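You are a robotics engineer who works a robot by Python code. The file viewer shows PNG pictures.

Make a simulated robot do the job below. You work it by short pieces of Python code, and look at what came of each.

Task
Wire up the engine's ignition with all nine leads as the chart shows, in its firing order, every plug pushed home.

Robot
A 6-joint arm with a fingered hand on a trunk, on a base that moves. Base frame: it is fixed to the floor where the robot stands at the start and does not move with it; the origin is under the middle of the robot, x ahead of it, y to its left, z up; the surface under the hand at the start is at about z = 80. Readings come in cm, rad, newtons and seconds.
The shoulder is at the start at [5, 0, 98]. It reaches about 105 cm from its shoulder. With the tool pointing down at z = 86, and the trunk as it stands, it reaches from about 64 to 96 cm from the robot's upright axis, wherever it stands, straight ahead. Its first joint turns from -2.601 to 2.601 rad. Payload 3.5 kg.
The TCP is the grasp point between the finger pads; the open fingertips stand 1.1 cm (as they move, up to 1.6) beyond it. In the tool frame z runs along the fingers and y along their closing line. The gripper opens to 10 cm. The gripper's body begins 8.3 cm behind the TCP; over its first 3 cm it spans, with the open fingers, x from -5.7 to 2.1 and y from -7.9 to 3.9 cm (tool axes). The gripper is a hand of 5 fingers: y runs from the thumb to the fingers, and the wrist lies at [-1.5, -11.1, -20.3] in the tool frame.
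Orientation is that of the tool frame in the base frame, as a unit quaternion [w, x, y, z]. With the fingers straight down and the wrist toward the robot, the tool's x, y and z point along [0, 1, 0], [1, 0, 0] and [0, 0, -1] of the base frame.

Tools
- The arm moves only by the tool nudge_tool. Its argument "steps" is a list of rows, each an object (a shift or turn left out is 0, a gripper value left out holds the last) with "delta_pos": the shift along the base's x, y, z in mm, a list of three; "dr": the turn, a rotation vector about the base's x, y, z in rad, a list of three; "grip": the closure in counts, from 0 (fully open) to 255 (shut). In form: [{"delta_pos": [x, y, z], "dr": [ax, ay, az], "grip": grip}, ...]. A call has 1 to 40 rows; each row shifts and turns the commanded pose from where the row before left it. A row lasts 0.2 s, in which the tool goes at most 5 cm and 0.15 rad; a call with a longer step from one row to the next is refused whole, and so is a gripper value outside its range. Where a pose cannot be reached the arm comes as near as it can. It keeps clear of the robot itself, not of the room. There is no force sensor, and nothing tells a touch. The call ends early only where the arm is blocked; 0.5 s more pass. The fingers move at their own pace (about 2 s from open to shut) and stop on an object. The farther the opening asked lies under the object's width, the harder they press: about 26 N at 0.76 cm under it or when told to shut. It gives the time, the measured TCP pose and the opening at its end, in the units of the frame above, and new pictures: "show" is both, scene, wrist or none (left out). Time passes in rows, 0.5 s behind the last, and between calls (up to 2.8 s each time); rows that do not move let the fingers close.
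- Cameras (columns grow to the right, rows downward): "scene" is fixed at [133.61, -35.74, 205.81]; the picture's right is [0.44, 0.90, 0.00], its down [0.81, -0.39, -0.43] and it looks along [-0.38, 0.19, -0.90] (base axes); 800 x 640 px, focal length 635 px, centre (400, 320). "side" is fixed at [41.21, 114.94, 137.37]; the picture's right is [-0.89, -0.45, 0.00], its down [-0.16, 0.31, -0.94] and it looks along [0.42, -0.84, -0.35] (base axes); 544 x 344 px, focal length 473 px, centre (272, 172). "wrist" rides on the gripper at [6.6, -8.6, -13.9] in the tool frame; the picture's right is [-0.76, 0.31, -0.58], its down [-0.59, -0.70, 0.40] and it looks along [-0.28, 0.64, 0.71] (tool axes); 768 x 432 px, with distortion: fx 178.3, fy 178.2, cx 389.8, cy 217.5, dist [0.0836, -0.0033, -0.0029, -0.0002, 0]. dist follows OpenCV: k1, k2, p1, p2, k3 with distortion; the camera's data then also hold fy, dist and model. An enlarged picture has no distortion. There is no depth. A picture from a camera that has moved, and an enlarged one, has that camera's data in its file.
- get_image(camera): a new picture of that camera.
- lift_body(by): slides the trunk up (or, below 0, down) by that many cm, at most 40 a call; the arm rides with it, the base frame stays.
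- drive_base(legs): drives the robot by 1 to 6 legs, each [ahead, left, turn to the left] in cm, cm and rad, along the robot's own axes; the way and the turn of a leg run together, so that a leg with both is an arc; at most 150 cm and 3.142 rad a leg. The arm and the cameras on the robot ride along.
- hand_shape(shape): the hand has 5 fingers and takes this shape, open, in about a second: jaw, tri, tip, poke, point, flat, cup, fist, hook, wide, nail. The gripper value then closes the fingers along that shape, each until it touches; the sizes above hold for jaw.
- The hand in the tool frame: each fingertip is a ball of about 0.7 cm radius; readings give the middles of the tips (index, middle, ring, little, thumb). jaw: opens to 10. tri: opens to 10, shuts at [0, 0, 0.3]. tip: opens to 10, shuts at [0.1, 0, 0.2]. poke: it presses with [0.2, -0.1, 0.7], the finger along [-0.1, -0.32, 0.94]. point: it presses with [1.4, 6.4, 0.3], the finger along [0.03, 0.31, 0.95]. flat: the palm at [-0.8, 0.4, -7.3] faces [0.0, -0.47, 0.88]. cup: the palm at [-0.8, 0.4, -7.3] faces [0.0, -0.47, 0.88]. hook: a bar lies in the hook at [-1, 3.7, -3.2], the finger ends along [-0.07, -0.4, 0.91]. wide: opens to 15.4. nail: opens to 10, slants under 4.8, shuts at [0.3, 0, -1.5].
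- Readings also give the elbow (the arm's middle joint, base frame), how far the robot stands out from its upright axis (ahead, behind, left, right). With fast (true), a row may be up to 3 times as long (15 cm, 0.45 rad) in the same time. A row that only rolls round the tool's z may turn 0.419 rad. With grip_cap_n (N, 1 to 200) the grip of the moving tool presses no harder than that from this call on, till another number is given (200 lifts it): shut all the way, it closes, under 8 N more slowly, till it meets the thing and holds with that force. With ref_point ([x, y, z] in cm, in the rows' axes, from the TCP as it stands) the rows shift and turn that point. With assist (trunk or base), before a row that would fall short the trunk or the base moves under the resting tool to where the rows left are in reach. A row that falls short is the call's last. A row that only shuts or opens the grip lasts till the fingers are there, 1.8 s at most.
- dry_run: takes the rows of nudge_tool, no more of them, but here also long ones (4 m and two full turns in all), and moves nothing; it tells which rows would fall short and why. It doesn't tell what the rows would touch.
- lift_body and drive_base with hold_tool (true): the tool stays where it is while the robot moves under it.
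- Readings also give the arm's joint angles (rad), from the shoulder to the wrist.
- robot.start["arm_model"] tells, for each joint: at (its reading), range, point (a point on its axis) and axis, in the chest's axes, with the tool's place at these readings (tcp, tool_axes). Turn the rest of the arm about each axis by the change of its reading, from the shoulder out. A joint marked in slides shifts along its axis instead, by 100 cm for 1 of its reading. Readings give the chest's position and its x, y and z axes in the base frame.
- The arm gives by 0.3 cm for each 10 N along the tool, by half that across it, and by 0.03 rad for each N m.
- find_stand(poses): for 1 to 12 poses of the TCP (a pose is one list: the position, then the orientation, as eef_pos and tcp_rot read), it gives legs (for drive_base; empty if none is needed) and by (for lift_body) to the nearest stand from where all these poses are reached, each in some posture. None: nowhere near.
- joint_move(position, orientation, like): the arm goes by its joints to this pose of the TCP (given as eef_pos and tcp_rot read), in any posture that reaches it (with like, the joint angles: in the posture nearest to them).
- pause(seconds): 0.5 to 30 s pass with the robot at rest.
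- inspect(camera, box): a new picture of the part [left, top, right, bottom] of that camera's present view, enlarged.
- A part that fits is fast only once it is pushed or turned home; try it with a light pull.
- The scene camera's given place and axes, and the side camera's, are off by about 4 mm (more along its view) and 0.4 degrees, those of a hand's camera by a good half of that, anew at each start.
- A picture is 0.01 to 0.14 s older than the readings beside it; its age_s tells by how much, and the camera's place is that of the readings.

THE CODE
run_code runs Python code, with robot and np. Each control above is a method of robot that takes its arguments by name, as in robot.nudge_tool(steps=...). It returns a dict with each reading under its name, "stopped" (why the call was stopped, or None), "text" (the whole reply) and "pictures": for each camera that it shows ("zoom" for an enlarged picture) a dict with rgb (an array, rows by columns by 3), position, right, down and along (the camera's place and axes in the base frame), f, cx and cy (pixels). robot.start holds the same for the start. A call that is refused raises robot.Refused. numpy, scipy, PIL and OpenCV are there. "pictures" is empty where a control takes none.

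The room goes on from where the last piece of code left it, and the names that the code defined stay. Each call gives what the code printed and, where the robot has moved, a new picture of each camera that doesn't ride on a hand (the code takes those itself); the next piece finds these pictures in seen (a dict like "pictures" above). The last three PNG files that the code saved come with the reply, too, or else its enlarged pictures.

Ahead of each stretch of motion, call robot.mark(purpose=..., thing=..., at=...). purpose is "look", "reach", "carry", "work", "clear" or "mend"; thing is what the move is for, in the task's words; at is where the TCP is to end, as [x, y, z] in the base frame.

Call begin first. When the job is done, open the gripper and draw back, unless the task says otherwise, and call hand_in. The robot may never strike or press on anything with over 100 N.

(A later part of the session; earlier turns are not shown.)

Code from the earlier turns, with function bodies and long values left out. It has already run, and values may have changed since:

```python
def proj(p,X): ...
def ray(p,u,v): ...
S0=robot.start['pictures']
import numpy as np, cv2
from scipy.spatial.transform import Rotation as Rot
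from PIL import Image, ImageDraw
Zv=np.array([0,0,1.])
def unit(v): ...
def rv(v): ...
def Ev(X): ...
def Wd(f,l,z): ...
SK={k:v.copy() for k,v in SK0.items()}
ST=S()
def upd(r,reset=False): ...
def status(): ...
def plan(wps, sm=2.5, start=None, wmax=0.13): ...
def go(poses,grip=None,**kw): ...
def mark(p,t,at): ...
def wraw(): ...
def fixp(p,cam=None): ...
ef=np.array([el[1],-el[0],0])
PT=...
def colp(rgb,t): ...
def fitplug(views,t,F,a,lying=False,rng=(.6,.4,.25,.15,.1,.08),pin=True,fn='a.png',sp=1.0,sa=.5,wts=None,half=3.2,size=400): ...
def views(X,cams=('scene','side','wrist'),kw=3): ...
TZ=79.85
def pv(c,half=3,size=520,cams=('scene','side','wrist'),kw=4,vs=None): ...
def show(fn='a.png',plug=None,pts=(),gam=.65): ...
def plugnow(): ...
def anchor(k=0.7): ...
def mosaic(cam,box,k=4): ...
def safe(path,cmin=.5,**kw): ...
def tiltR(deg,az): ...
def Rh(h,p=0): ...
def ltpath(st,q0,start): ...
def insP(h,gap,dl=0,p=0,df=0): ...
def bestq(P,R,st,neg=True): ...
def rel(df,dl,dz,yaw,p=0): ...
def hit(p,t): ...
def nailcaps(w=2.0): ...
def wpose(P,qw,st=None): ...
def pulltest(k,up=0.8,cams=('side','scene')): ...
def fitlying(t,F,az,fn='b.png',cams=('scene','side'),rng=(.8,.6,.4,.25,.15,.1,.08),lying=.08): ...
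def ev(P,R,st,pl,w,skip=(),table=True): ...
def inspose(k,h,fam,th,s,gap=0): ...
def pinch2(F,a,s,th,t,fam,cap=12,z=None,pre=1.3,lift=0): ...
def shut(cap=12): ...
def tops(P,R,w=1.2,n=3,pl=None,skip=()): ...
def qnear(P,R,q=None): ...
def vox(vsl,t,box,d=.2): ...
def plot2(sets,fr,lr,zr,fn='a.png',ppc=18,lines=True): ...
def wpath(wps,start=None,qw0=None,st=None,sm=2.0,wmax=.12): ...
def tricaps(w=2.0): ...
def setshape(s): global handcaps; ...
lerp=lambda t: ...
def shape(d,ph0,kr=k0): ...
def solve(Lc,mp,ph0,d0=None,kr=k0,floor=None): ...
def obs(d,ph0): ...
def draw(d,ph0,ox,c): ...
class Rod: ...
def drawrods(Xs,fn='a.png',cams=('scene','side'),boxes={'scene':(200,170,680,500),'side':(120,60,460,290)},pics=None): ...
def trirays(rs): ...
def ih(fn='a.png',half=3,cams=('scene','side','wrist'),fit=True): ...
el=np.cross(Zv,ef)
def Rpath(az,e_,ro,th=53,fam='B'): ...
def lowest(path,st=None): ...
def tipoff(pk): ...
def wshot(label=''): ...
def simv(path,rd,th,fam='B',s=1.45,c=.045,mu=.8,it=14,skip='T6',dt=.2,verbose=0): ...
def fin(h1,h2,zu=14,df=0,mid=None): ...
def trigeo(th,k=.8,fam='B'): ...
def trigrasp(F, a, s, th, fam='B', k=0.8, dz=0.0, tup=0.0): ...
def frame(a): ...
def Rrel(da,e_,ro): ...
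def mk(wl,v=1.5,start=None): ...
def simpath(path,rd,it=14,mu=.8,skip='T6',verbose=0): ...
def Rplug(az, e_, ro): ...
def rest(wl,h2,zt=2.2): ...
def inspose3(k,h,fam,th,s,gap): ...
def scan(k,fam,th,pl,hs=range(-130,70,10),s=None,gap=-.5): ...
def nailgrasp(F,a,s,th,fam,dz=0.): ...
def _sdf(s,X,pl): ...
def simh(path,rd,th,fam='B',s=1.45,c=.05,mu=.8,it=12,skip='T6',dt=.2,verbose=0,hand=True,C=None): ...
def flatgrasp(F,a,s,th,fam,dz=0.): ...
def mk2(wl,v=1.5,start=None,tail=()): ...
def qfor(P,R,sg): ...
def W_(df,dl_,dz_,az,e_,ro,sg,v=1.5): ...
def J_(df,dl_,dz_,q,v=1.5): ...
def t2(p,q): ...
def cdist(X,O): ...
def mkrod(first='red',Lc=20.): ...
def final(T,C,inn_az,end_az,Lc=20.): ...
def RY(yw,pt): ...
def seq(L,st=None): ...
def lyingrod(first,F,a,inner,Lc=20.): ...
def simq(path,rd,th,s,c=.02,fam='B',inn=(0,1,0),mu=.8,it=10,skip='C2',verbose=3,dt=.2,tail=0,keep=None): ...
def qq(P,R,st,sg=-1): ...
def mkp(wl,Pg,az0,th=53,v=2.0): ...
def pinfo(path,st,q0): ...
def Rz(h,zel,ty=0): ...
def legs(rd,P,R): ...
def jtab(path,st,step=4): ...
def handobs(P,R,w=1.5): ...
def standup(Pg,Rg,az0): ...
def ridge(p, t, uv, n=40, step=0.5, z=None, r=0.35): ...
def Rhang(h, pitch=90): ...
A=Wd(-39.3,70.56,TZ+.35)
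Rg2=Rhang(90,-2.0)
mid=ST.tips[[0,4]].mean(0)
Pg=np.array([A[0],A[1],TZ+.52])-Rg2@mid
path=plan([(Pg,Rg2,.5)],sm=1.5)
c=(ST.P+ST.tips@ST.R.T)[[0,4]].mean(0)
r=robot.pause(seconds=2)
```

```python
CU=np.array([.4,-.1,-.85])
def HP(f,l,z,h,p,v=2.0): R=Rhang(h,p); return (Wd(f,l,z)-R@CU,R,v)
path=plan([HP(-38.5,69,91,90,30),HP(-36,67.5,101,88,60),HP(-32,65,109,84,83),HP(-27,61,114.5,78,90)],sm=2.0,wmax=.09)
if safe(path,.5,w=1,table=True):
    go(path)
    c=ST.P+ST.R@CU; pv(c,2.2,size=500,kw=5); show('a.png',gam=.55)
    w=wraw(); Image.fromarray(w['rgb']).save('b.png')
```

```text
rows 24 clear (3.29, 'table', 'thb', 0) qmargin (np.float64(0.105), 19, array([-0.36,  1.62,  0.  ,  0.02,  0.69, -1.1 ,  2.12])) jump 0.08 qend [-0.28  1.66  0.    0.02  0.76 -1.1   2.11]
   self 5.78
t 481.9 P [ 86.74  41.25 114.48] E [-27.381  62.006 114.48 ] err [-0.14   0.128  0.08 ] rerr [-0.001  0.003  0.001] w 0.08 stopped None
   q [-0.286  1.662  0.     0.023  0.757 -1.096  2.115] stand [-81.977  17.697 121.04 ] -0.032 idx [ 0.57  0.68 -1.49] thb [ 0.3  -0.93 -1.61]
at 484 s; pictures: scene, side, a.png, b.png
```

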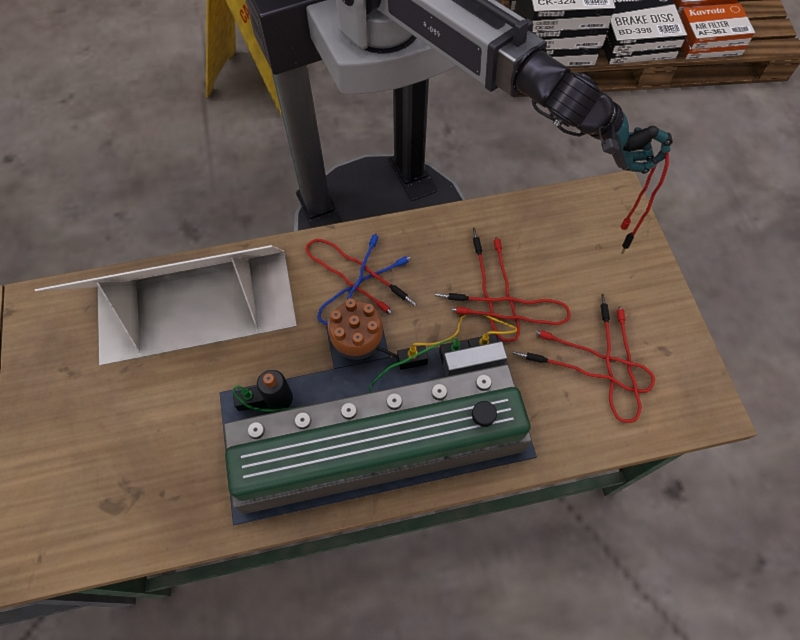

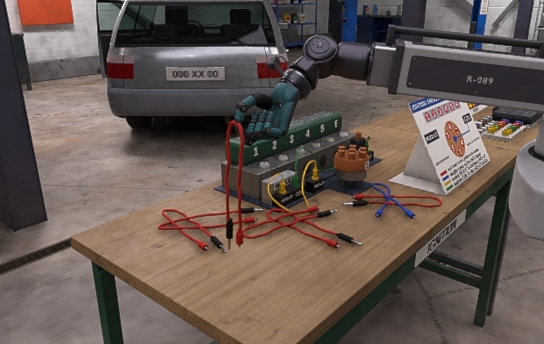

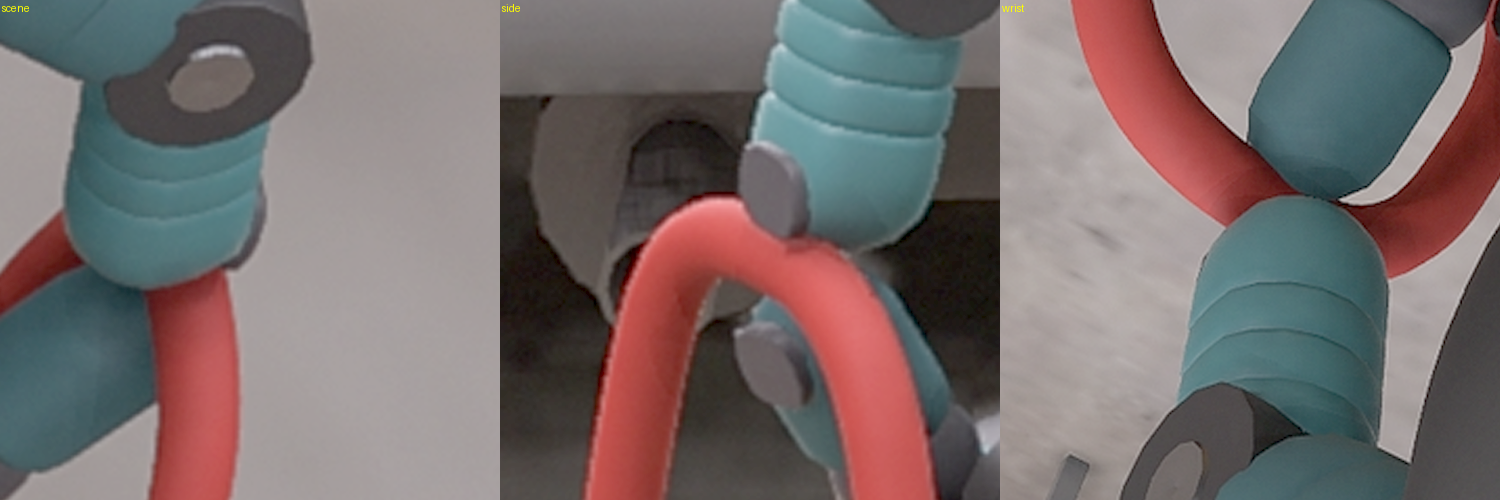

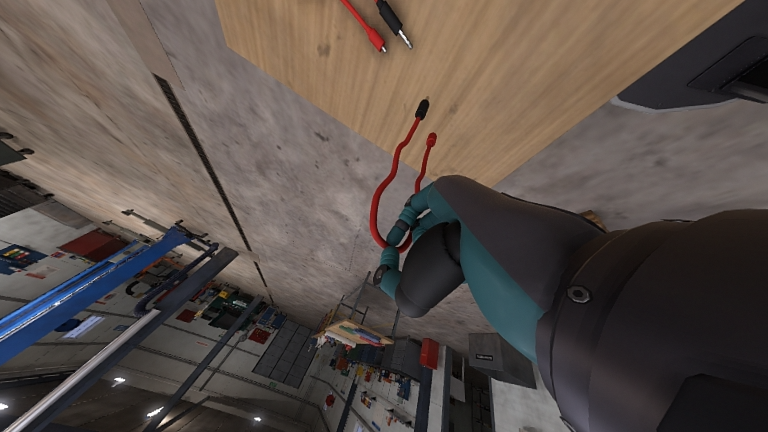

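```python
src='''
def tiltof(a): return np.degrees(np.arcsin([a@ef,a@el])).round(1)
def hang(F,a,t='black',fn='a.png',rng=(1.2,.9,.6,.4,.25,.15,.1,.08),cams=('scene','side','wrist'),sp=2.,sa=.3,size=440):
    vs=views(F,cams,kw=6); F,a,info,ims=fitplug(vs,t,F,a,rng=rng,fn=fn,sp=sp,sa=sa,size=size); ST.vs=vs
    print(t,'F',Ev(F)[0].round(2),'tip',Ev(F+a*PT[t]['Lp'])[0].round(2),'tilt',tiltof(a),info); return F,a
'''
open('lib23.py','w').write(src); exec(src)
anchor()
ps_=fixp(seen['scene'],'scene'); pd_=fixp(seen['side'],'side')
Y,e=trirays([ray(ps_,628,242),ray(pd_,230,229)]); print(Ev(Y),e)
F,a=hang(Y-Zv*1.8,-Zv)
ST.Ft=ST.Rc.T@(F-ST.Pc); ST.at=ST.Rc.T@a; ST.t='black'; print(ST.Ft,ST.at)
Y,e=trirays([ray(ps_,626,224),ray(pd_,240,237)]); print(Ev(Y),e)
Fr,ar=hang(Y-Zv*1.2,-Zv,'red',fn='b.png'); Frt=ST.Rc.T@(Fr-ST.Pc); print(Frt)
```

```text
anchor: cam-tcp [-0.062 -0.241 -0.123] Pc [ 86.76   41.127 114.413]
[[-23.382  59.828  90.465]] [0.1, 0.1]
black F [-23.39  60.11  88.88] tip [-23.29  60.23  85.88] tilt [1.8 2.3] [('side', 59, 0.017), ('wrist', 35, 0.035)]
[ 4.263 25.533 -0.889] [0.024 0.999 0.048]
[[-27.646  61.056  90.537]] [0.03, 0.03]
red F [-27.58  60.52  89.09] tip [-27.64  60.61  88.15] tilt [-3.3  5.8] [('scene', 2, 0.046), ('side', 38, 0.018), ('wrist', 10, 0.03)]
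[ 0.077 25.32  -1.363]
at 490 s; pictures: a.png, b.png
```

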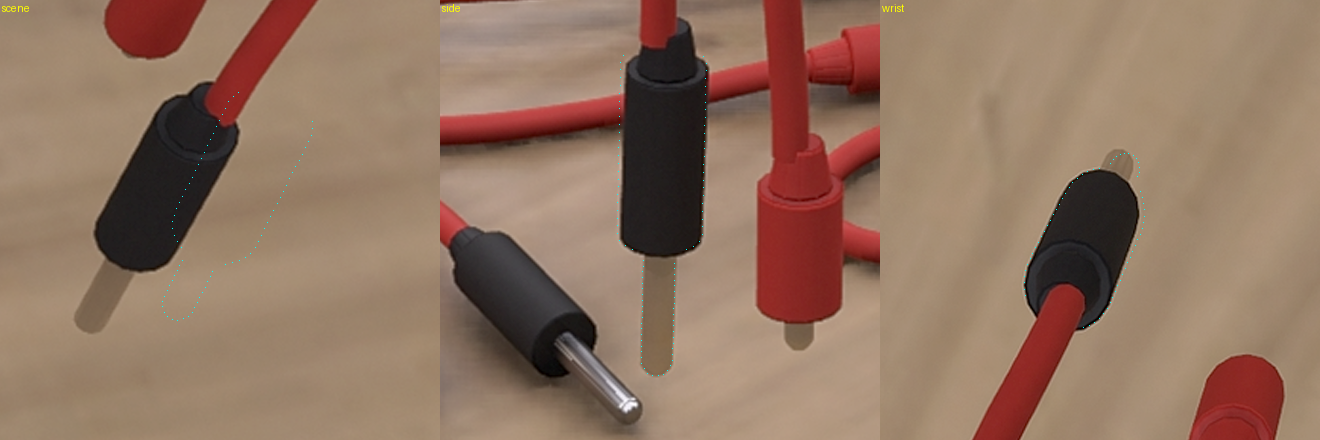

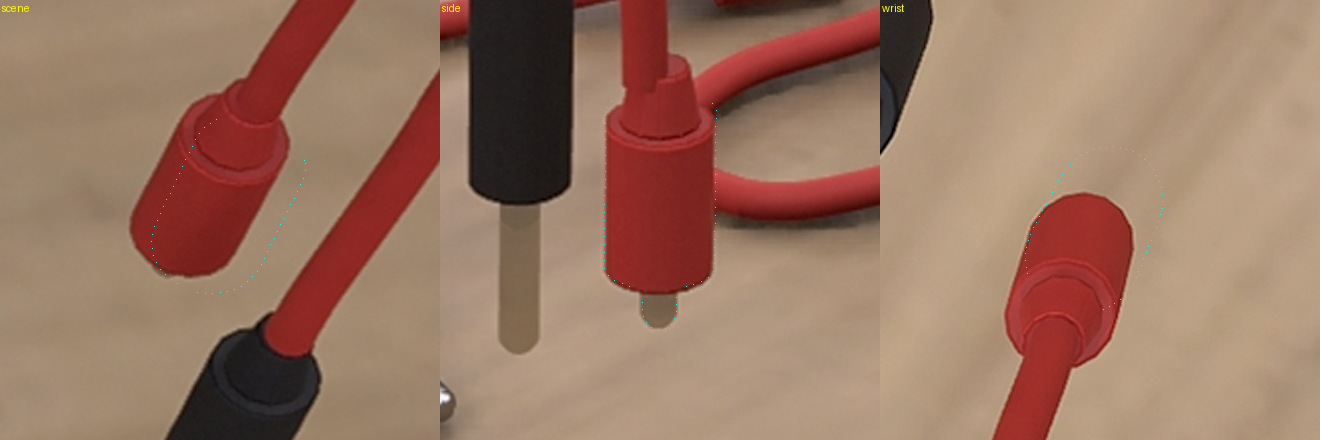

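```python
src='''
def blob(cam,X,t='black',half=4.5):
    uv=proj(S0[cam],X)[0]; H,W=S0[cam]['rgb'].shape[:2]; w,h=int(np.ceil(W/6)),int(np.ceil(H/6)); u0=int(np.clip(uv[0]-w/2,0,W-w)); v0=int(np.clip(uv[1]-h/2,0,H-h))
    r=robot.inspect(camera=cam,box=[u0,v0,u0+w,v0+h]); p=r['pictures']['zoom']; p=dict(p); p['cam']=cam; p=fixp(p,cam)
    m=(colp(p['rgb'],t)>.5).astype(np.uint8); m=cv2.morphologyEx(m,cv2.MORPH_OPEN,np.ones((9,9),np.uint8)); n,lab,stt,cen=cv2.connectedComponentsWithStats(m)
    uc=proj(p,X)[0]; ks=[k for k in range(1,n) if stt[k,4]>400]; k=min(ks,key=lambda k:np.linalg.norm(cen[k]-uc)); o,d=ray(p,*(cen[k]+.5))
    return r,o+d*((X-o)@d)/(d@d),p
'''
open('lib24.py','w').write(src); exec(src)
Xc=Wd(-23.4,59.5,90.6); TR=[]
for i in range(24):
    r,Y,p=blob('scene',Xc); TR.append((r.get('time_s'),p.get('age_s'),*Ev(Y)[0].round(2)))
print(r.keys()); print(r['text'][:300]); 
for t in TR: print(t)
```

```text
dict_keys(['stopped', 'text', '5.97 times; it has an f, cx and cy of its own', 'pictures'])
5.97 times; it has an f, cx and cy of its own
(None, 0.086, np.float64(-23.27), np.float64(59.71), np.float64(90.65))
(None, 0.086, np.float64(-23.27), np.float64(59.71), np.float64(90.65))
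(None, 0.086, np.float64(-23.27), np.float64(59.71), np.float64(90.65))
(None, 0.086, np.float64(-23.27), np.float64(59.71), np.float64(90.65))
(None, 0.086, np.float64(-23.27), np.float64(59.71), np.float64(90.64))
(None, 0.086, np.float64(-23.27), np.float64(59.71), np.float64(90.64))
(None, 0.086, np.float64(-23.27), np.float64(59.71), np.float64(90.65))
(None, 0.086, np.float64(-23.27), np.float64(59.71), np.float64(90.65))
(None, 0.086, np.float64(-23.27), np.float64(59.71), np.float64(90.64))
(None, 0.086, np.float64(-23.27), np.float64(59.71), np.float64(90.64))
(None, 0.086, np.float64(-23.27), np.float64(59.71), np.float64(90.65))
(None, 0.086, np.float64(-23.27), np.float64(59.71), np.float64(90.65))
(None, 0.086, np.float64(-23.27), np.float64(59.71), np.float64(90.64))
(None, 0.086, np.float64(-23.27), np.float64(59.71), np.float64(90.65))
(None, 0.086, np.float64(-23.27), np.float64(59.71), np.float64(90.65))
(None, 0.086, np.float64(-23.27), np.float64(59.71), np.float64(90.65))
(None, 0.086, np.float64(-23.27), np.float64(59.71), np.float64(90.65))
(None, 0.086, np.float64(-23.27), np.float64(59.71), np.float64(90.65))
(None, 0.086, np.float64(-23.27), np.float64(59.71), np.float64(90.65))
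(None, 0.086, np.float64(-23.27), np.float64(59.71), np.float64(90.65))
(None, 0.086, np.float64(-23.27), np.float64(59.71), np.float64(90.65))
(None, 0.086, np.float64(-23.27), np.float64(59.71), np.float64(90.65))
(None, 0.086, np.float64(-23.27), np.float64(59.71), np.float64(90.65))
(None, 0.086, np.float64(-23.27), np.float64(59.71), np.float64(90.65))
at 492 s; pictures: 1316_zoom.png, 1317_zoom.png, 1318_zoom.png
```

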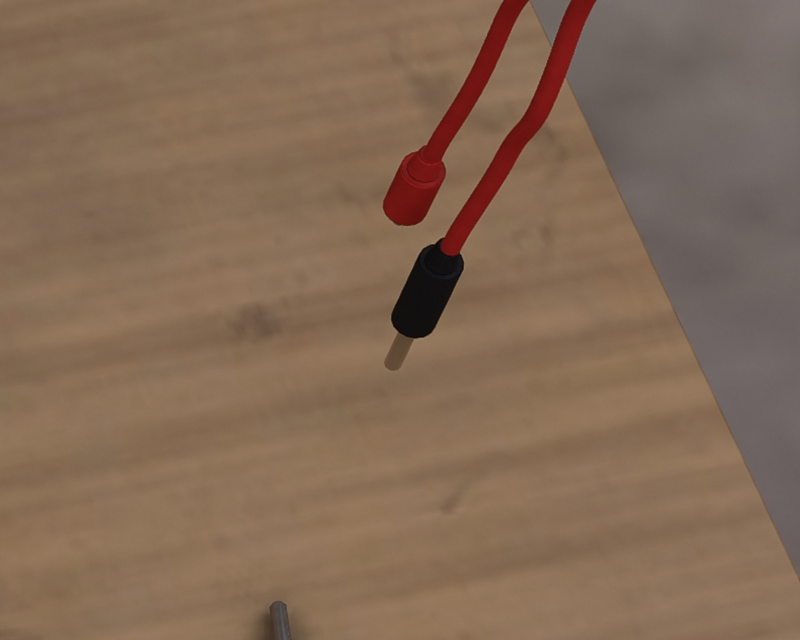

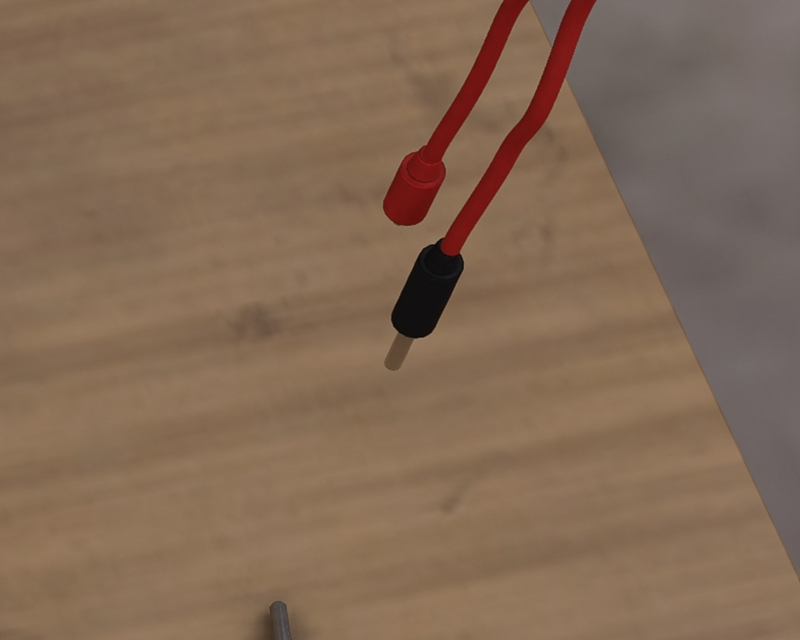

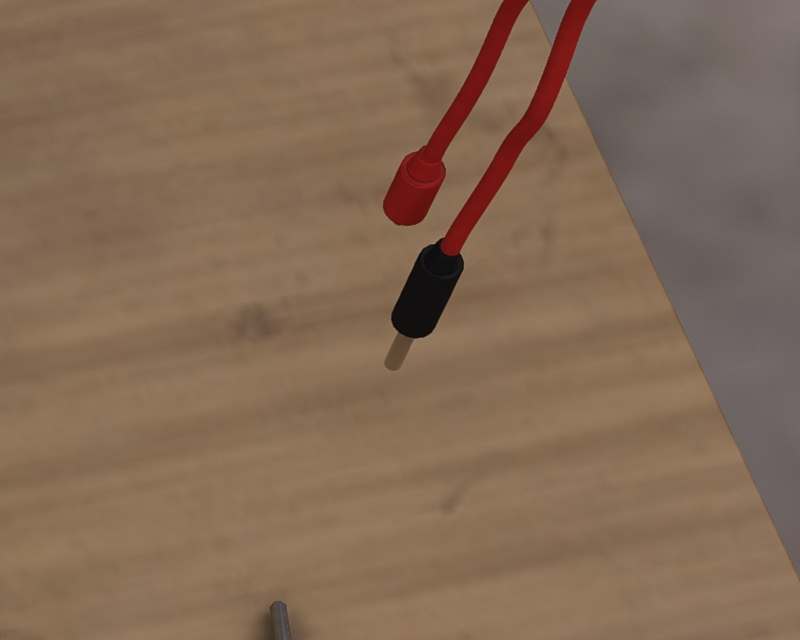

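```python
TR=[]
for dt in (.5,.6,.5,.7,.5,6,.5,.6,.5,.7,.5):
    r=robot.pause(seconds=dt); upd(r); _,Y,p=blob('scene',Xc); TR.append((r['time_s'],*Ev(Y)[0].round(2).tolist()))
for t in TR: print(t)
Image.fromarray(p['rgb']).save('a.png')
```

```text
(492.2, -23.55, 58.97, 90.4)
(492.8, -23.22, 59.6, 90.56)
(493.8, -23.24, 59.69, 90.62)
(494.5, -23.39, 59.39, 90.54)
(495.5, -23.43, 59.29, 90.51)
(501.8, -23.42, 59.31, 90.51)
(502.4, -23.4, 59.35, 90.52)
(502.9, -23.4, 59.34, 90.51)
(503.5, -23.4, 59.34, 90.52)
(504.2, -23.4, 59.34, 90.52)
(504.7, -23.4, 59.35, 90.52)
at 505 s; pictures: scene, side, a.png
```

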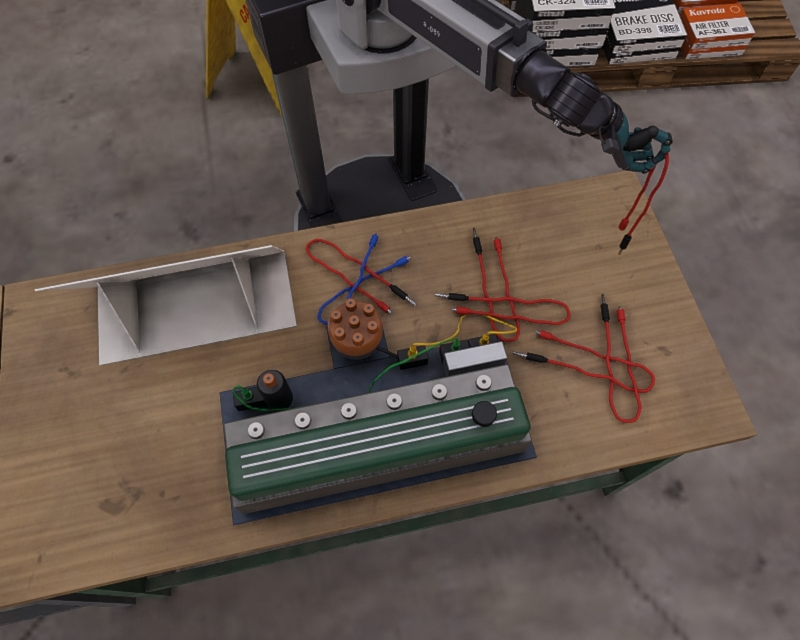

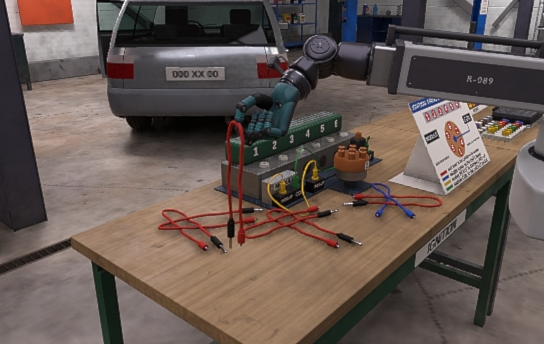

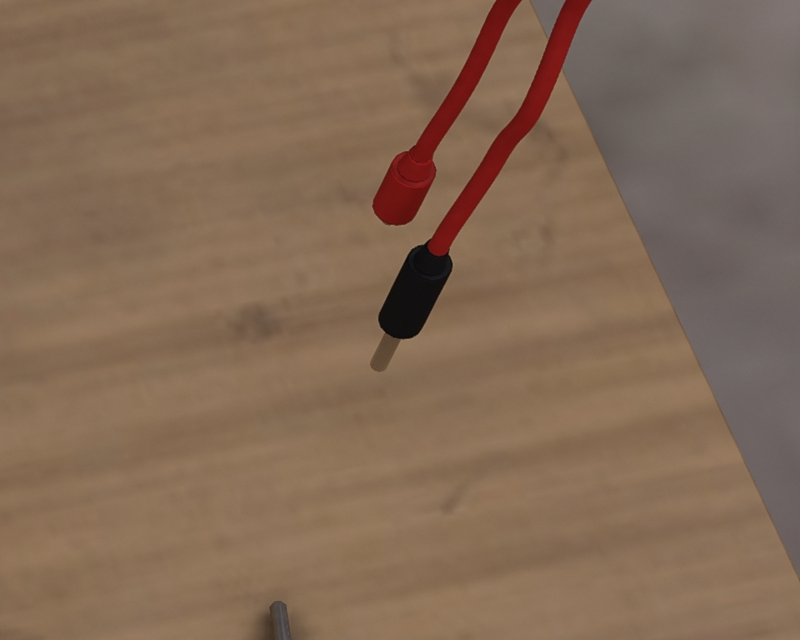

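```python
src='''
def smooth(path,start,ws=(3.6,4.4),K=10):
    # extra box filters as long as the swing period of a hanging lead
    A=np.array([np.r_[P,Rot.from_matrix(R).as_quat()] for P,R in [start]+list(path)])
    for i in range(1,len(A)):
        if A[i,3:]@A[i-1,3:]<0: A[i,3:]*=-1
    t=np.arange((len(A)-1)*K+1)/K; A=np.stack([np.interp(t,np.arange(len(A)),A[:,j]) for j in range(7)],1)
    for w in ws:
        W=int(w*K); A=np.vstack([np.repeat(A[:1],W-1,0),A,np.repeat(A[-1:],W-1,0)]); c=np.cumsum(np.vstack([np.zeros(7),A]),0); A=(c[W:]-c[:-W])/W
    n=int(np.ceil((len(A)-1)/K)); idx=np.minimum(np.arange(1,n+1)*K,len(A)-1)
    return [(A[i,:3].copy(),Rot.from_quat(A[i,3:]).as_matrix()) for i in idx]
def splan(wps,wmax=.09,ws=(3.6,4.4)): return smooth(plan(wps,sm=0,wmax=wmax),(ST.Pc,ST.Rc),ws)
'''
open('lib25.py','w').write(src); exec(src)
F,a=hang(Wd(-23.4,59.4,88.8),-Zv)
ST.Ft=ST.Rc.T@(F-ST.Pc); ST.at=ST.Rc.T@a; ST.t='black'; print(ST.Ft,ST.at)
Fr,ar=hang(Wd(-27.7,59.8,89.1),-Zv,'red',fn='b.png'); Frt=ST.Rc.T@(Fr-ST.Pc); print(Frt)
```

```text
black F [-23.44  59.54  88.63] tip [-23.29  59.57  85.63] tilt [2.8 0.6] [('scene', 52, 0.029), ('side', 70, 0.058), ('wrist', 43, 0.04)]
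[ 4.335 25.782 -1.458] [0.046 0.999 0.022]
red F [-27.72  60.74  89.23] tip [-27.74  60.81  88.28] tilt [-1.1  4.1] [('scene', 33, 0.026), ('side', 37, 0.022), ('wrist', 33, 0.041)]
[-0.106 25.189 -1.171]
at 505 s; pictures: a.png, b.png
```

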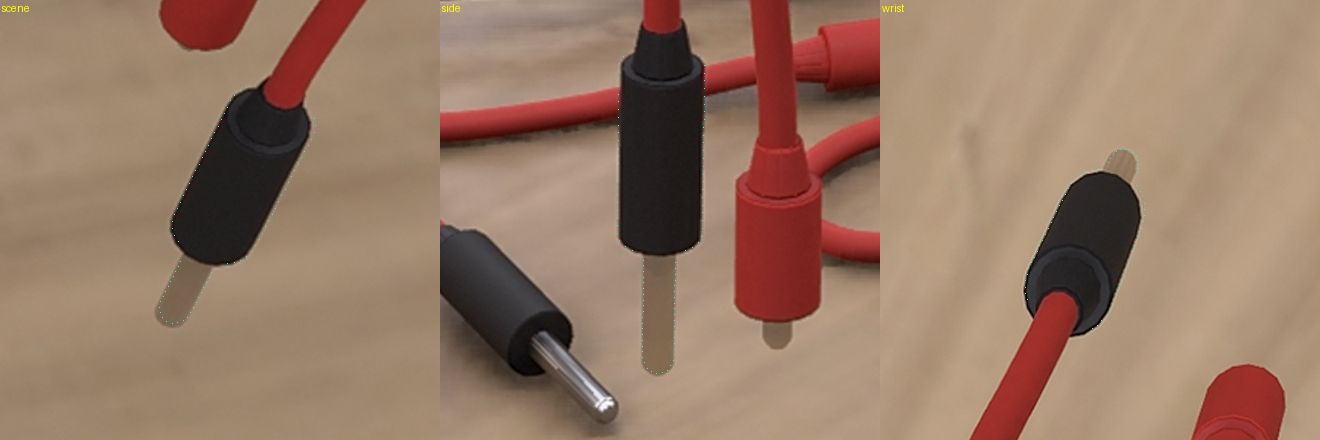

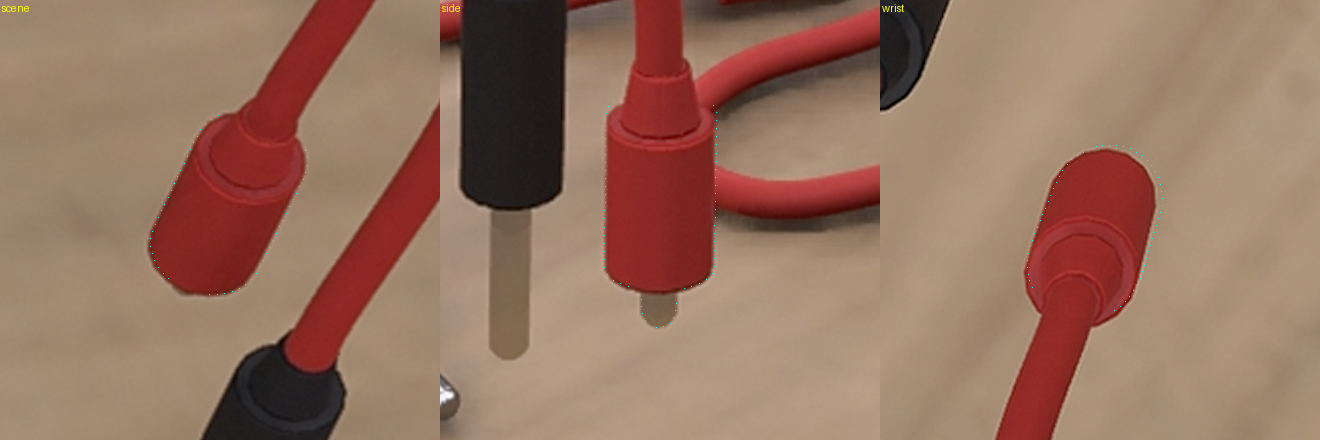

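```python
src='''
def upright(R,gain=1.0):
    a=R@ST.at; ax=np.cross(a,-Zv); return rv(ax*gain)@R
def TP(X,h,v=2.5,gain=1.0):
    # pose that puts the hanging pin's tip at X
    R=upright(Rhang(h,90),gain); return (X-R@(ST.Ft+ST.at*PT[ST.t]['Lp']),R,v)
'''
open('lib26.py','w').write(src); exec(src)
path=splan([TP(Wd(-13,48,96),68,2.6),TP(Wd(-3,30,101),50,2.8),TP(Wd(-1.5,0,100.5),36,2.8),TP(Wd(-.5,-19,98),28,2.5),TP(SK['C6']+Zv*4,28,1.5),TP(SK['C6']+Zv*1.1,28,1.0)])
jtab(path,ST.st,6)
if safe(path,.5,w=1,table=True):
    mark('carry','red lead to cylinder 6',path[-1][0]); go(path)
    r=robot.pause(seconds=5); upd(r); anchor()
    F,a=plugnow(); ST.show=['C6']; F,a=hang(F,a,rng=(.8,.6,.4,.25,.15,.1,.08))
```

```text
0 [-27.  62. 114.] q4 0.02 [ 0.76 -1.09  2.11] [-2.38  1.09 -1.03] self 7.0 (29.39, 'table', 'idx')
6 [-22.  57. 119.] q4 0.05 [ 0.75 -1.19  2.17] [-2.4   1.19 -0.98] self 6.9 (33.73, 'table', 'idx')
12 [-13.  47. 126.] q4 0.10 [ 0.73 -1.31  2.25] [-2.41  1.31 -0.89] self 6.8 (32.91, 'pMP', 'plm')
18 [ -5.  33. 129.] q4 0.14 [ 0.71 -1.32  2.3 ] [-2.44  1.32 -0.84] self 6.8 (30.35, 'cover', 'idx')
24 [ -3.  17. 130.] q4 0.16 [ 0.75 -1.37  2.24] [-2.39  1.37 -0.91] self 6.8 (28.69, 'chart', 'boom')
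30 [ -1.   1. 129.] q4 0.20 [ 0.79 -1.4   2.16] [-2.35  1.4  -0.99] self 6.9 (25.64, 'chart', 'boom')
36 [ -0. -13. 127.] q4 0.26 [ 0.82 -1.4   2.08] [-2.33  1.4  -1.06] self 6.9 (22.76, 'chart', 'boom')
42 [  0. -18. 121.] q4 0.28 [ 0.84 -1.37  2.  ] [-2.31  1.37 -1.14] self 7.0 (18.45, 'chart', 'boom')
47 [  0. -18. 120.] q4 0.27 [ 0.84 -1.36  1.99] [-2.3   1.36 -1.15] self 7.0 (17.59, 'chart', 'boom')
rows 48 clear (17.59, 'chart', 'boom', 47) qmargin (np.float64(0.109), 0, array([-0.29,  1.66,  0.  ,  0.02,  0.76, -1.09,  2.11])) jump 0.04 qend [ 0.86  1.71  0.    0.27  0.84 -1.36  1.99]
   self 6.77
t 515.6 P [ 94.87 -43.23 119.97] E [  0.296 -18.225 119.97 ] err [0.006 0.025 0.051] rerr [-0.004 -0.003  0.003] w 0.07 stopped None
   q [ 0.857  1.71   0.     0.274  0.838 -1.354  1.986] stand [-82.033  17.632 121.09 ] -0.032 idx [ 0.57  0.68 -1.49] thb [ 0.3  -0.93 -1.61]
anchor: cam-tcp [ 0.015 -0.031 -0.098] Pc [ 94.881 -43.248 119.92 ]
black F [ -0.47 -23.08  93.5 ] tip [ -2.18 -23.92  91.18] tilt [-34.7 -16.2] [('scene', 37, 0.017), ('side', 5, 0.056), ('wrist', 18, 0.042)]
at 521 s; pictures: scene, side, a.png
```

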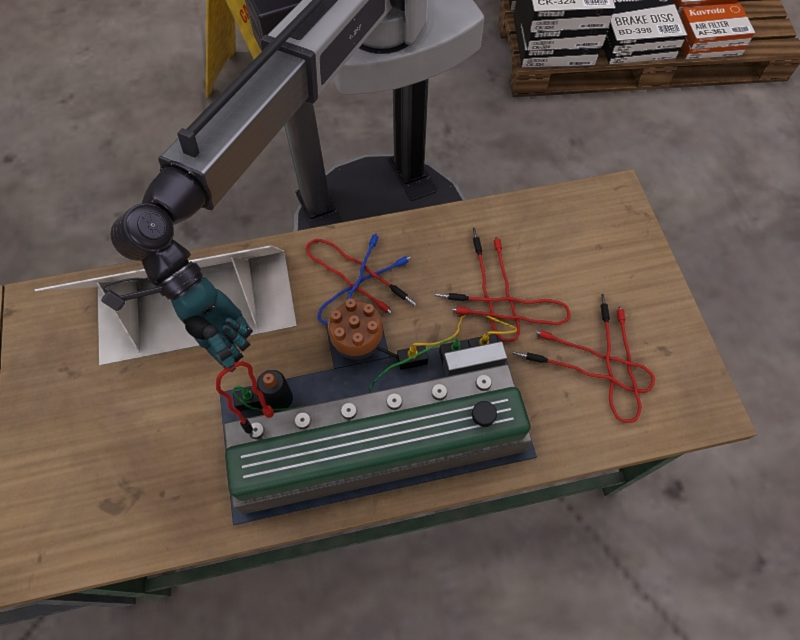

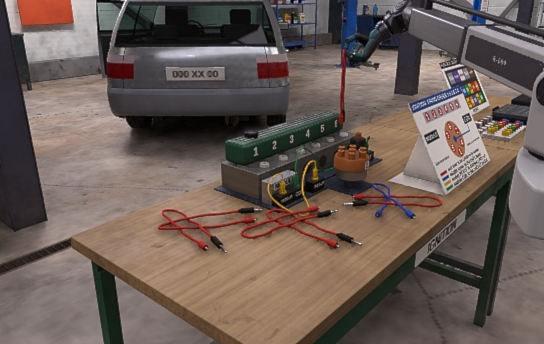

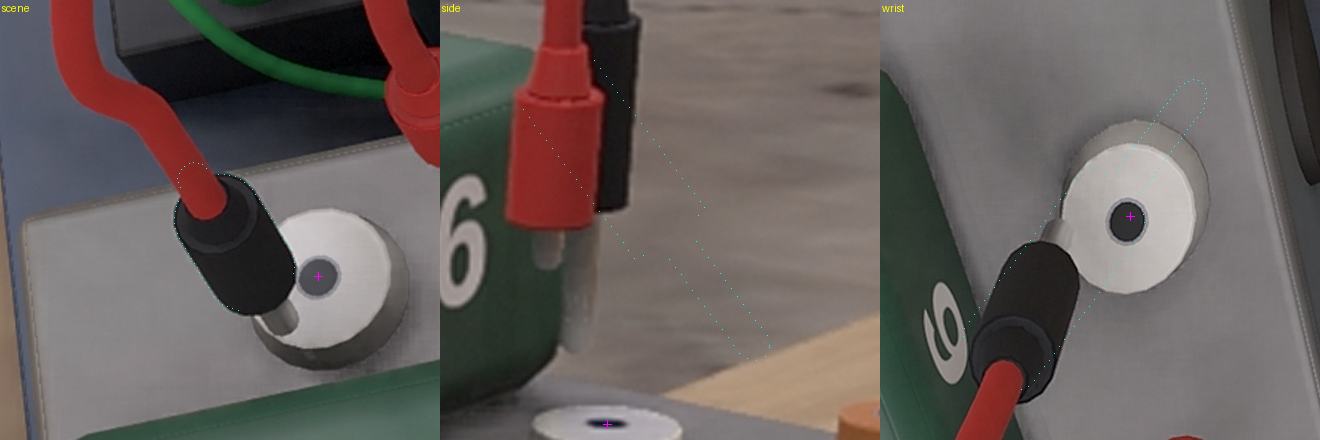

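```python
F,a=plugnow(); F=F+ef*.7-el*.7
F,a=hang(F,-Zv,rng=(.4,.25,.15,.1,.08),sp=.5,sa=.05,fn=None)
pv(SK['C6']+Zv*3.5,4.5,size=520,vs=ST.vs); show('a.png',(F,a,'black'),pts=[SK['C6']])
c=ST.P+ST.R@CU; pv_=ST.pv; pv(c,2.2,size=400,kw=5); show('b.png',gam=.55); ST.pv=pv_; ST.pvs=520
```

```text
black F [  1.04 -22.42  94.17] tip [  1.13 -22.52  91.17] tilt [ 1.6 -1.9] [('scene', 45, 0.03), ('side', 24, 0.033), ('wrist', 43, 0.015)]
at 521 s; pictures: a.png, b.png
```

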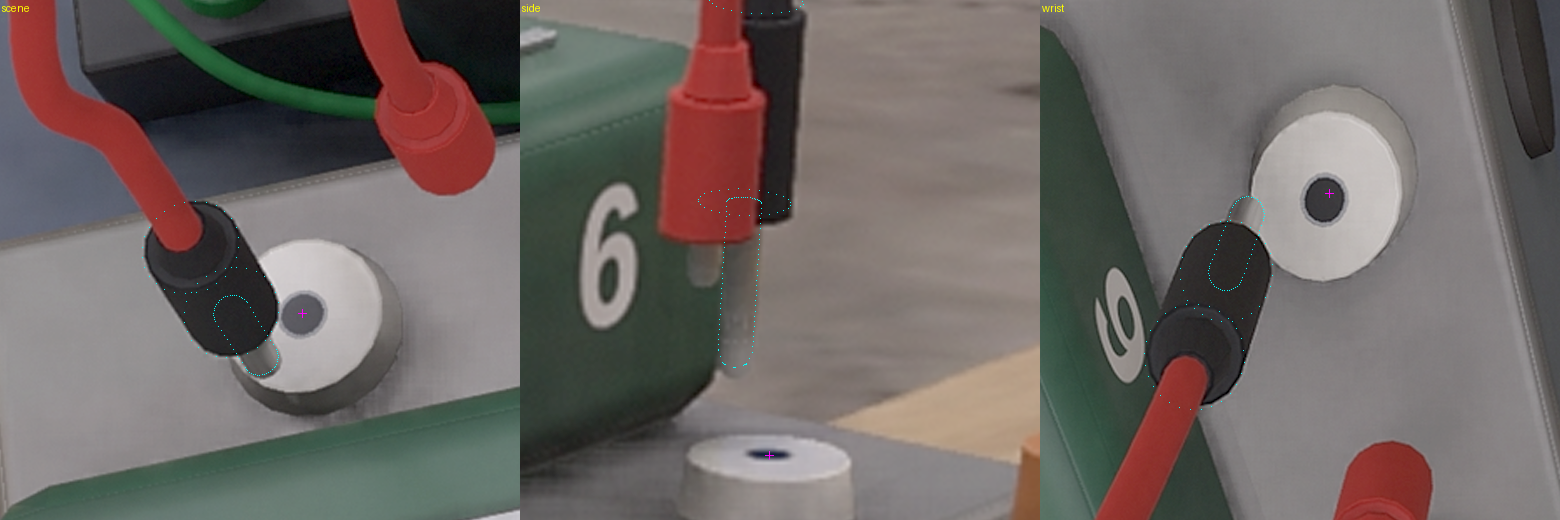

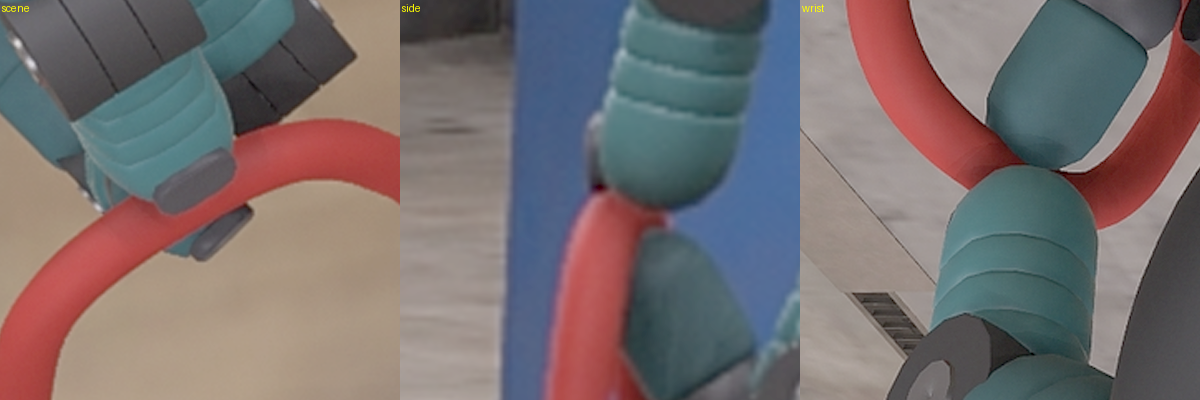

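```python
src='''
def rel(pk,k):
    # pk: per view ((u,v) of the point, (u,v) of the socket's hole or None); the hole's pick cancels the view's own offset
    rs=[]
    for (u,v),s in pk:
        i=int(u//ST.pvs); p=ST.pv[i]
        if s is not None: uv=proj(p,SK[k])[0]+[i*ST.pvs,0]-.5; u,v=u+uv[0]-s[0],v+uv[1]-s[1]
        rs.append(ray(p,u-i*ST.pvs+.5,v+.5))
    Y,e=trirays(rs); d=Y-SK[k]; print('rel f,l,z',np.round([d@ef,d@el,d[2]],2),'resid',e); return Y
def hlook(k,wait=4,c=2.2,half=2.6,plug=None,fn='a.png',cams=('scene','side','wrist')):
    if wait: upd(robot.pause(seconds=wait))
    pv(SK[k]+Zv*c,half,size=520,kw=6,cams=cams); show(fn,plug,pts=[SK[k]])
'''
open('lib27.py','w').write(src); exec(src)
Y=rel([((262,358),(303,314)),((734,361),(768,454)),((1246,214),(1324,200))],'C6')
Y2=rel([((189,249),(303,314)),((757,14),(768,454)),((1195,355),(1324,200))],'C6'); a=unit(Y-Y2); print(tiltof(a),np.linalg.norm(Y-Y2))
d=SK['C6']+Zv*(.3+.35)-Y
go(splan([(ST.Pc+d,None,.6)])); hlook('C6',4,c=1.4)
```

```text
rel f,l,z [ 1.09 -0.56  1.36] resid [0.03, 0.04, 0.02]
rel f,l,z [ 0.9  -0.38  7.61] resid [0.04, 0.03, 0.02]
[ 1.7 -1.7] 6.260836440953299
t 523.1 P [ 93.98 -42.38 119.16] E [ -0.768 -17.607 119.16 ] err [ 0.029  0.065 -0.051] rerr [-0.001 -0.001  0.001] w 0.07 stopped None
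   q [ 0.86   1.702  0.     0.26   0.84  -1.353  1.977] stand [-82.035  17.642 121.09 ] -0.032 idx [ 0.57  0.68 -1.49] thb [ 0.3  -0.93 -1.61]
at 527 s; pictures: scene, side, a.png
```

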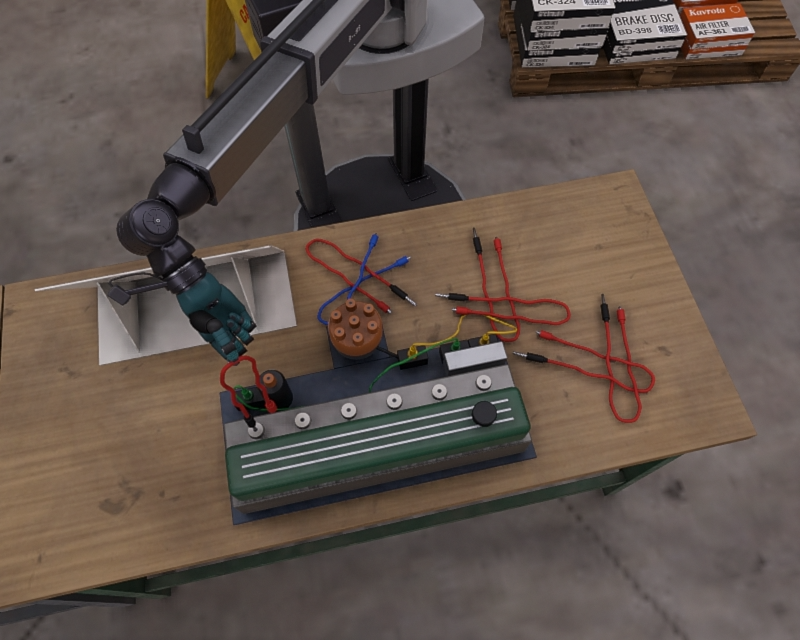

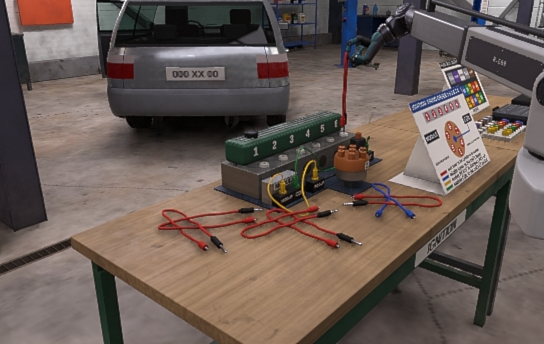

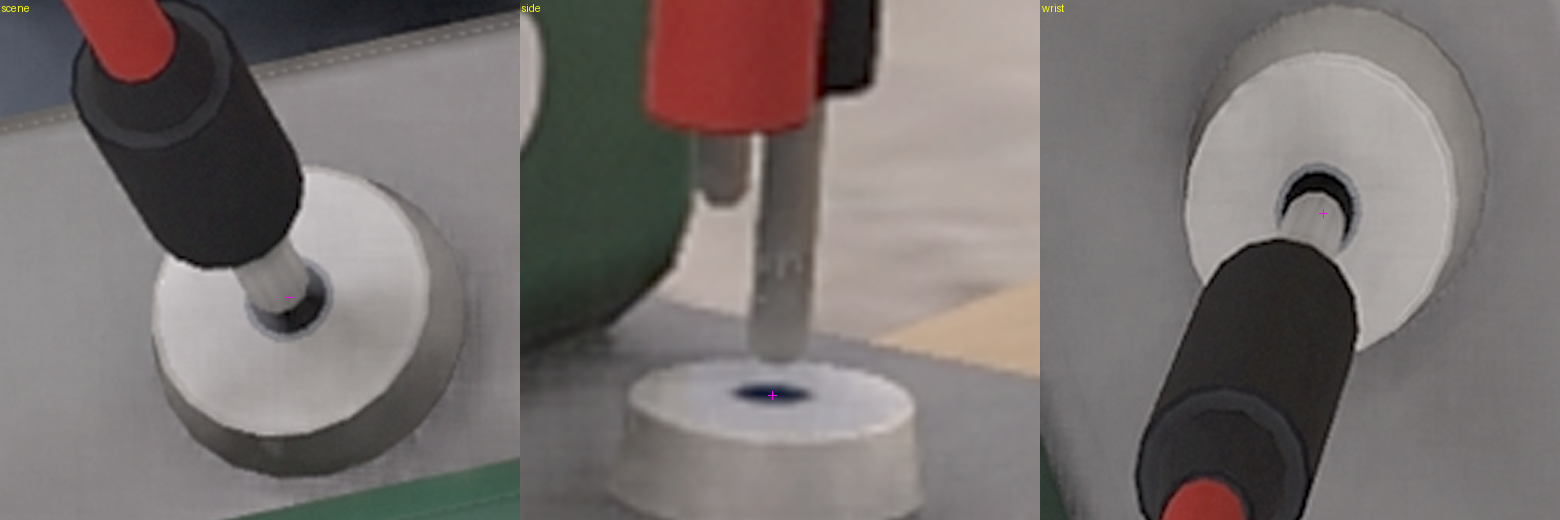

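```python
Y=rel([((278,284),(290,301)),((778,335),(772,393)),((1314,221),(1319,209))],'C6')
d=SK['C6']-Y; gap=-d[2]-.3; d[2]=0; P0=ST.Pc+d; sh=.45*(ef-el)
mark('work','lower the black pin into cylinder 6',P0-Zv*(gap+3.3)+sh)
go(splan([(P0-Zv*.1,None,.3),(P0-Zv*(gap+.6),None,.3),(P0-Zv*(gap+3.3)+sh,None,.5)],ws=(3.6,)))
hlook('C6',0,c=2.5,half=4)
c=ST.P+ST.R@CU; pv_=ST.pv; pv(c-Zv*12,17,size=500,cams=('side',),kw=5); show('b.png',gam=.55); ST.pv=pv_; ST.pvs=520
```

```text
rel f,l,z [-0.04 -0.02  0.58] resid [0.02, 0.02, 0.04]
t 530.0 P [ 94.3  -42.96 115.74] E [ -0.321 -18.096 115.74 ] err [-0.023  0.018  0.106] rerr [-0.003 -0.001 -0.   ] w 0.08 stopped None
   q [ 0.86   1.655  0.     0.264  0.848 -1.319  1.939] stand [-82.047  17.649 121.09 ] -0.032 idx [ 0.57  0.68 -1.49] thb [ 0.22 -1.03 -1.62]
at 532 s; pictures: scene, side, a.png, b.png
```

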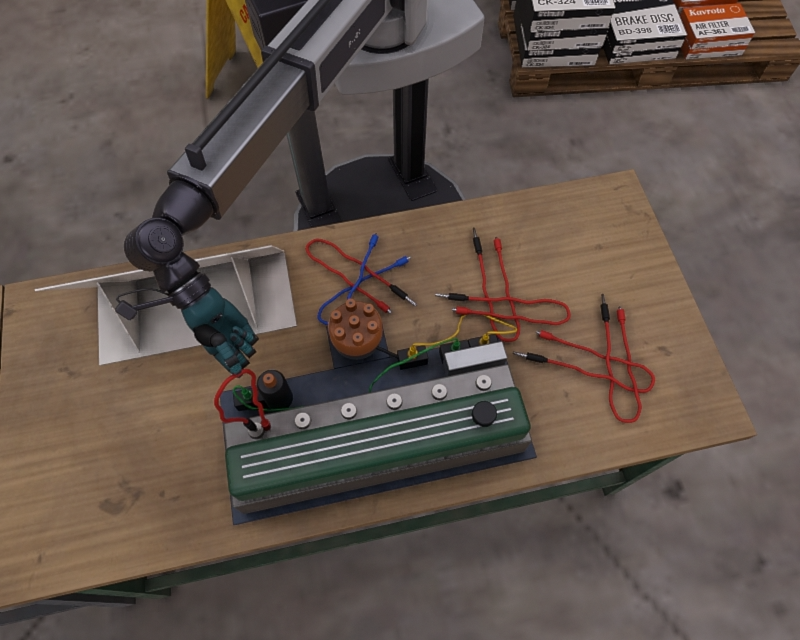

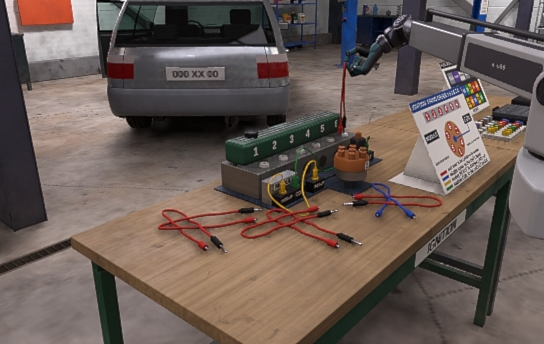

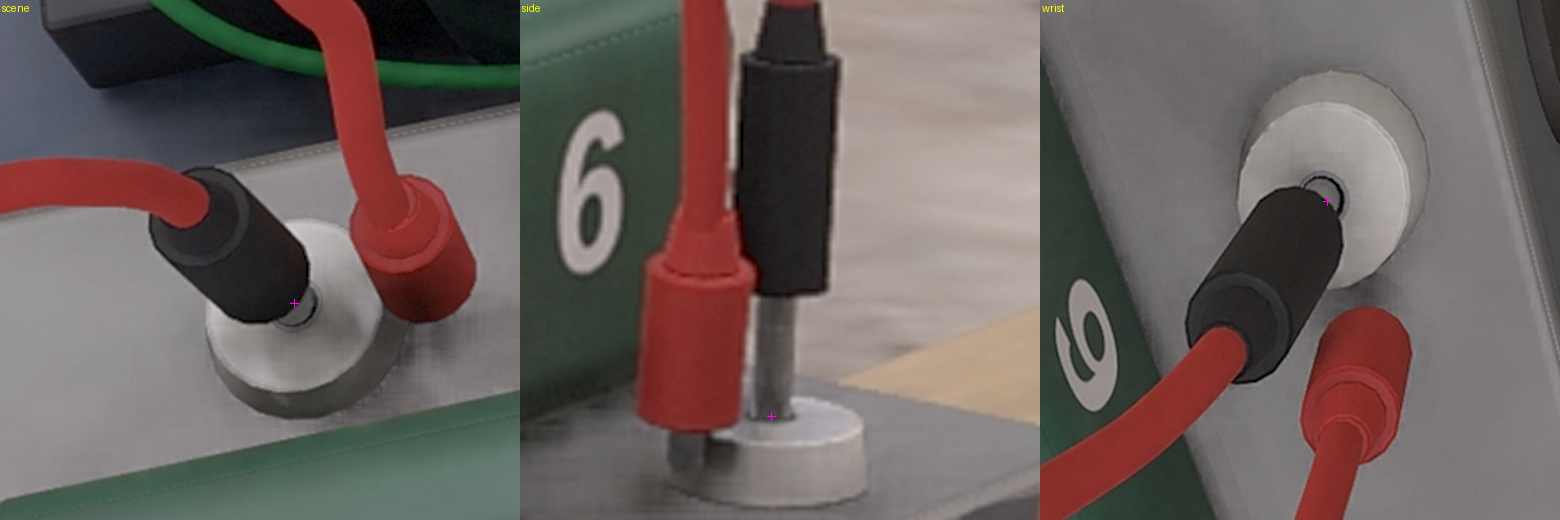

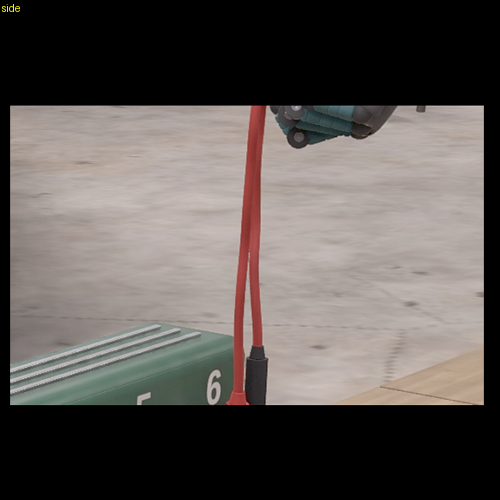

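```python
Y2=rel([((199,216),(296,305)),((790,57),(772,416)),((1235,322),(1320,200))],'C6'); a=unit(SK['C6']-Y2); print(tiltof(a),np.linalg.norm(SK['C6']-Y2)-3.6)
Yr=rel([((397,225),(296,305)),((700,265),(772,416)),((1353,410),(1320,200))],'C6')
c=ST.P+ST.R@CU; pv(c,2.6,size=400,kw=5); show('b.png',gam=.55)
ps=mosaic('scene',(195,335,305,450),k=6); Image.fromarray(ps['rgb']).save('a.png')
w=wraw(); Image.fromarray(w['rgb']).crop((300,50,550,300)).resize((750,750),Image.LANCZOS).save('c.png')
```

```text
rel f,l,z [ 0.16 -0.3   5.6 ] resid [0.06, 0.05, 0.04]
[-1.6  3.1] 2.01444436406906
rel f,l,z [-0.1   2.28  2.85] resid [0.15, 0.1, 0.18]
at 538 s; pictures: b.png, a.png, c.png
```

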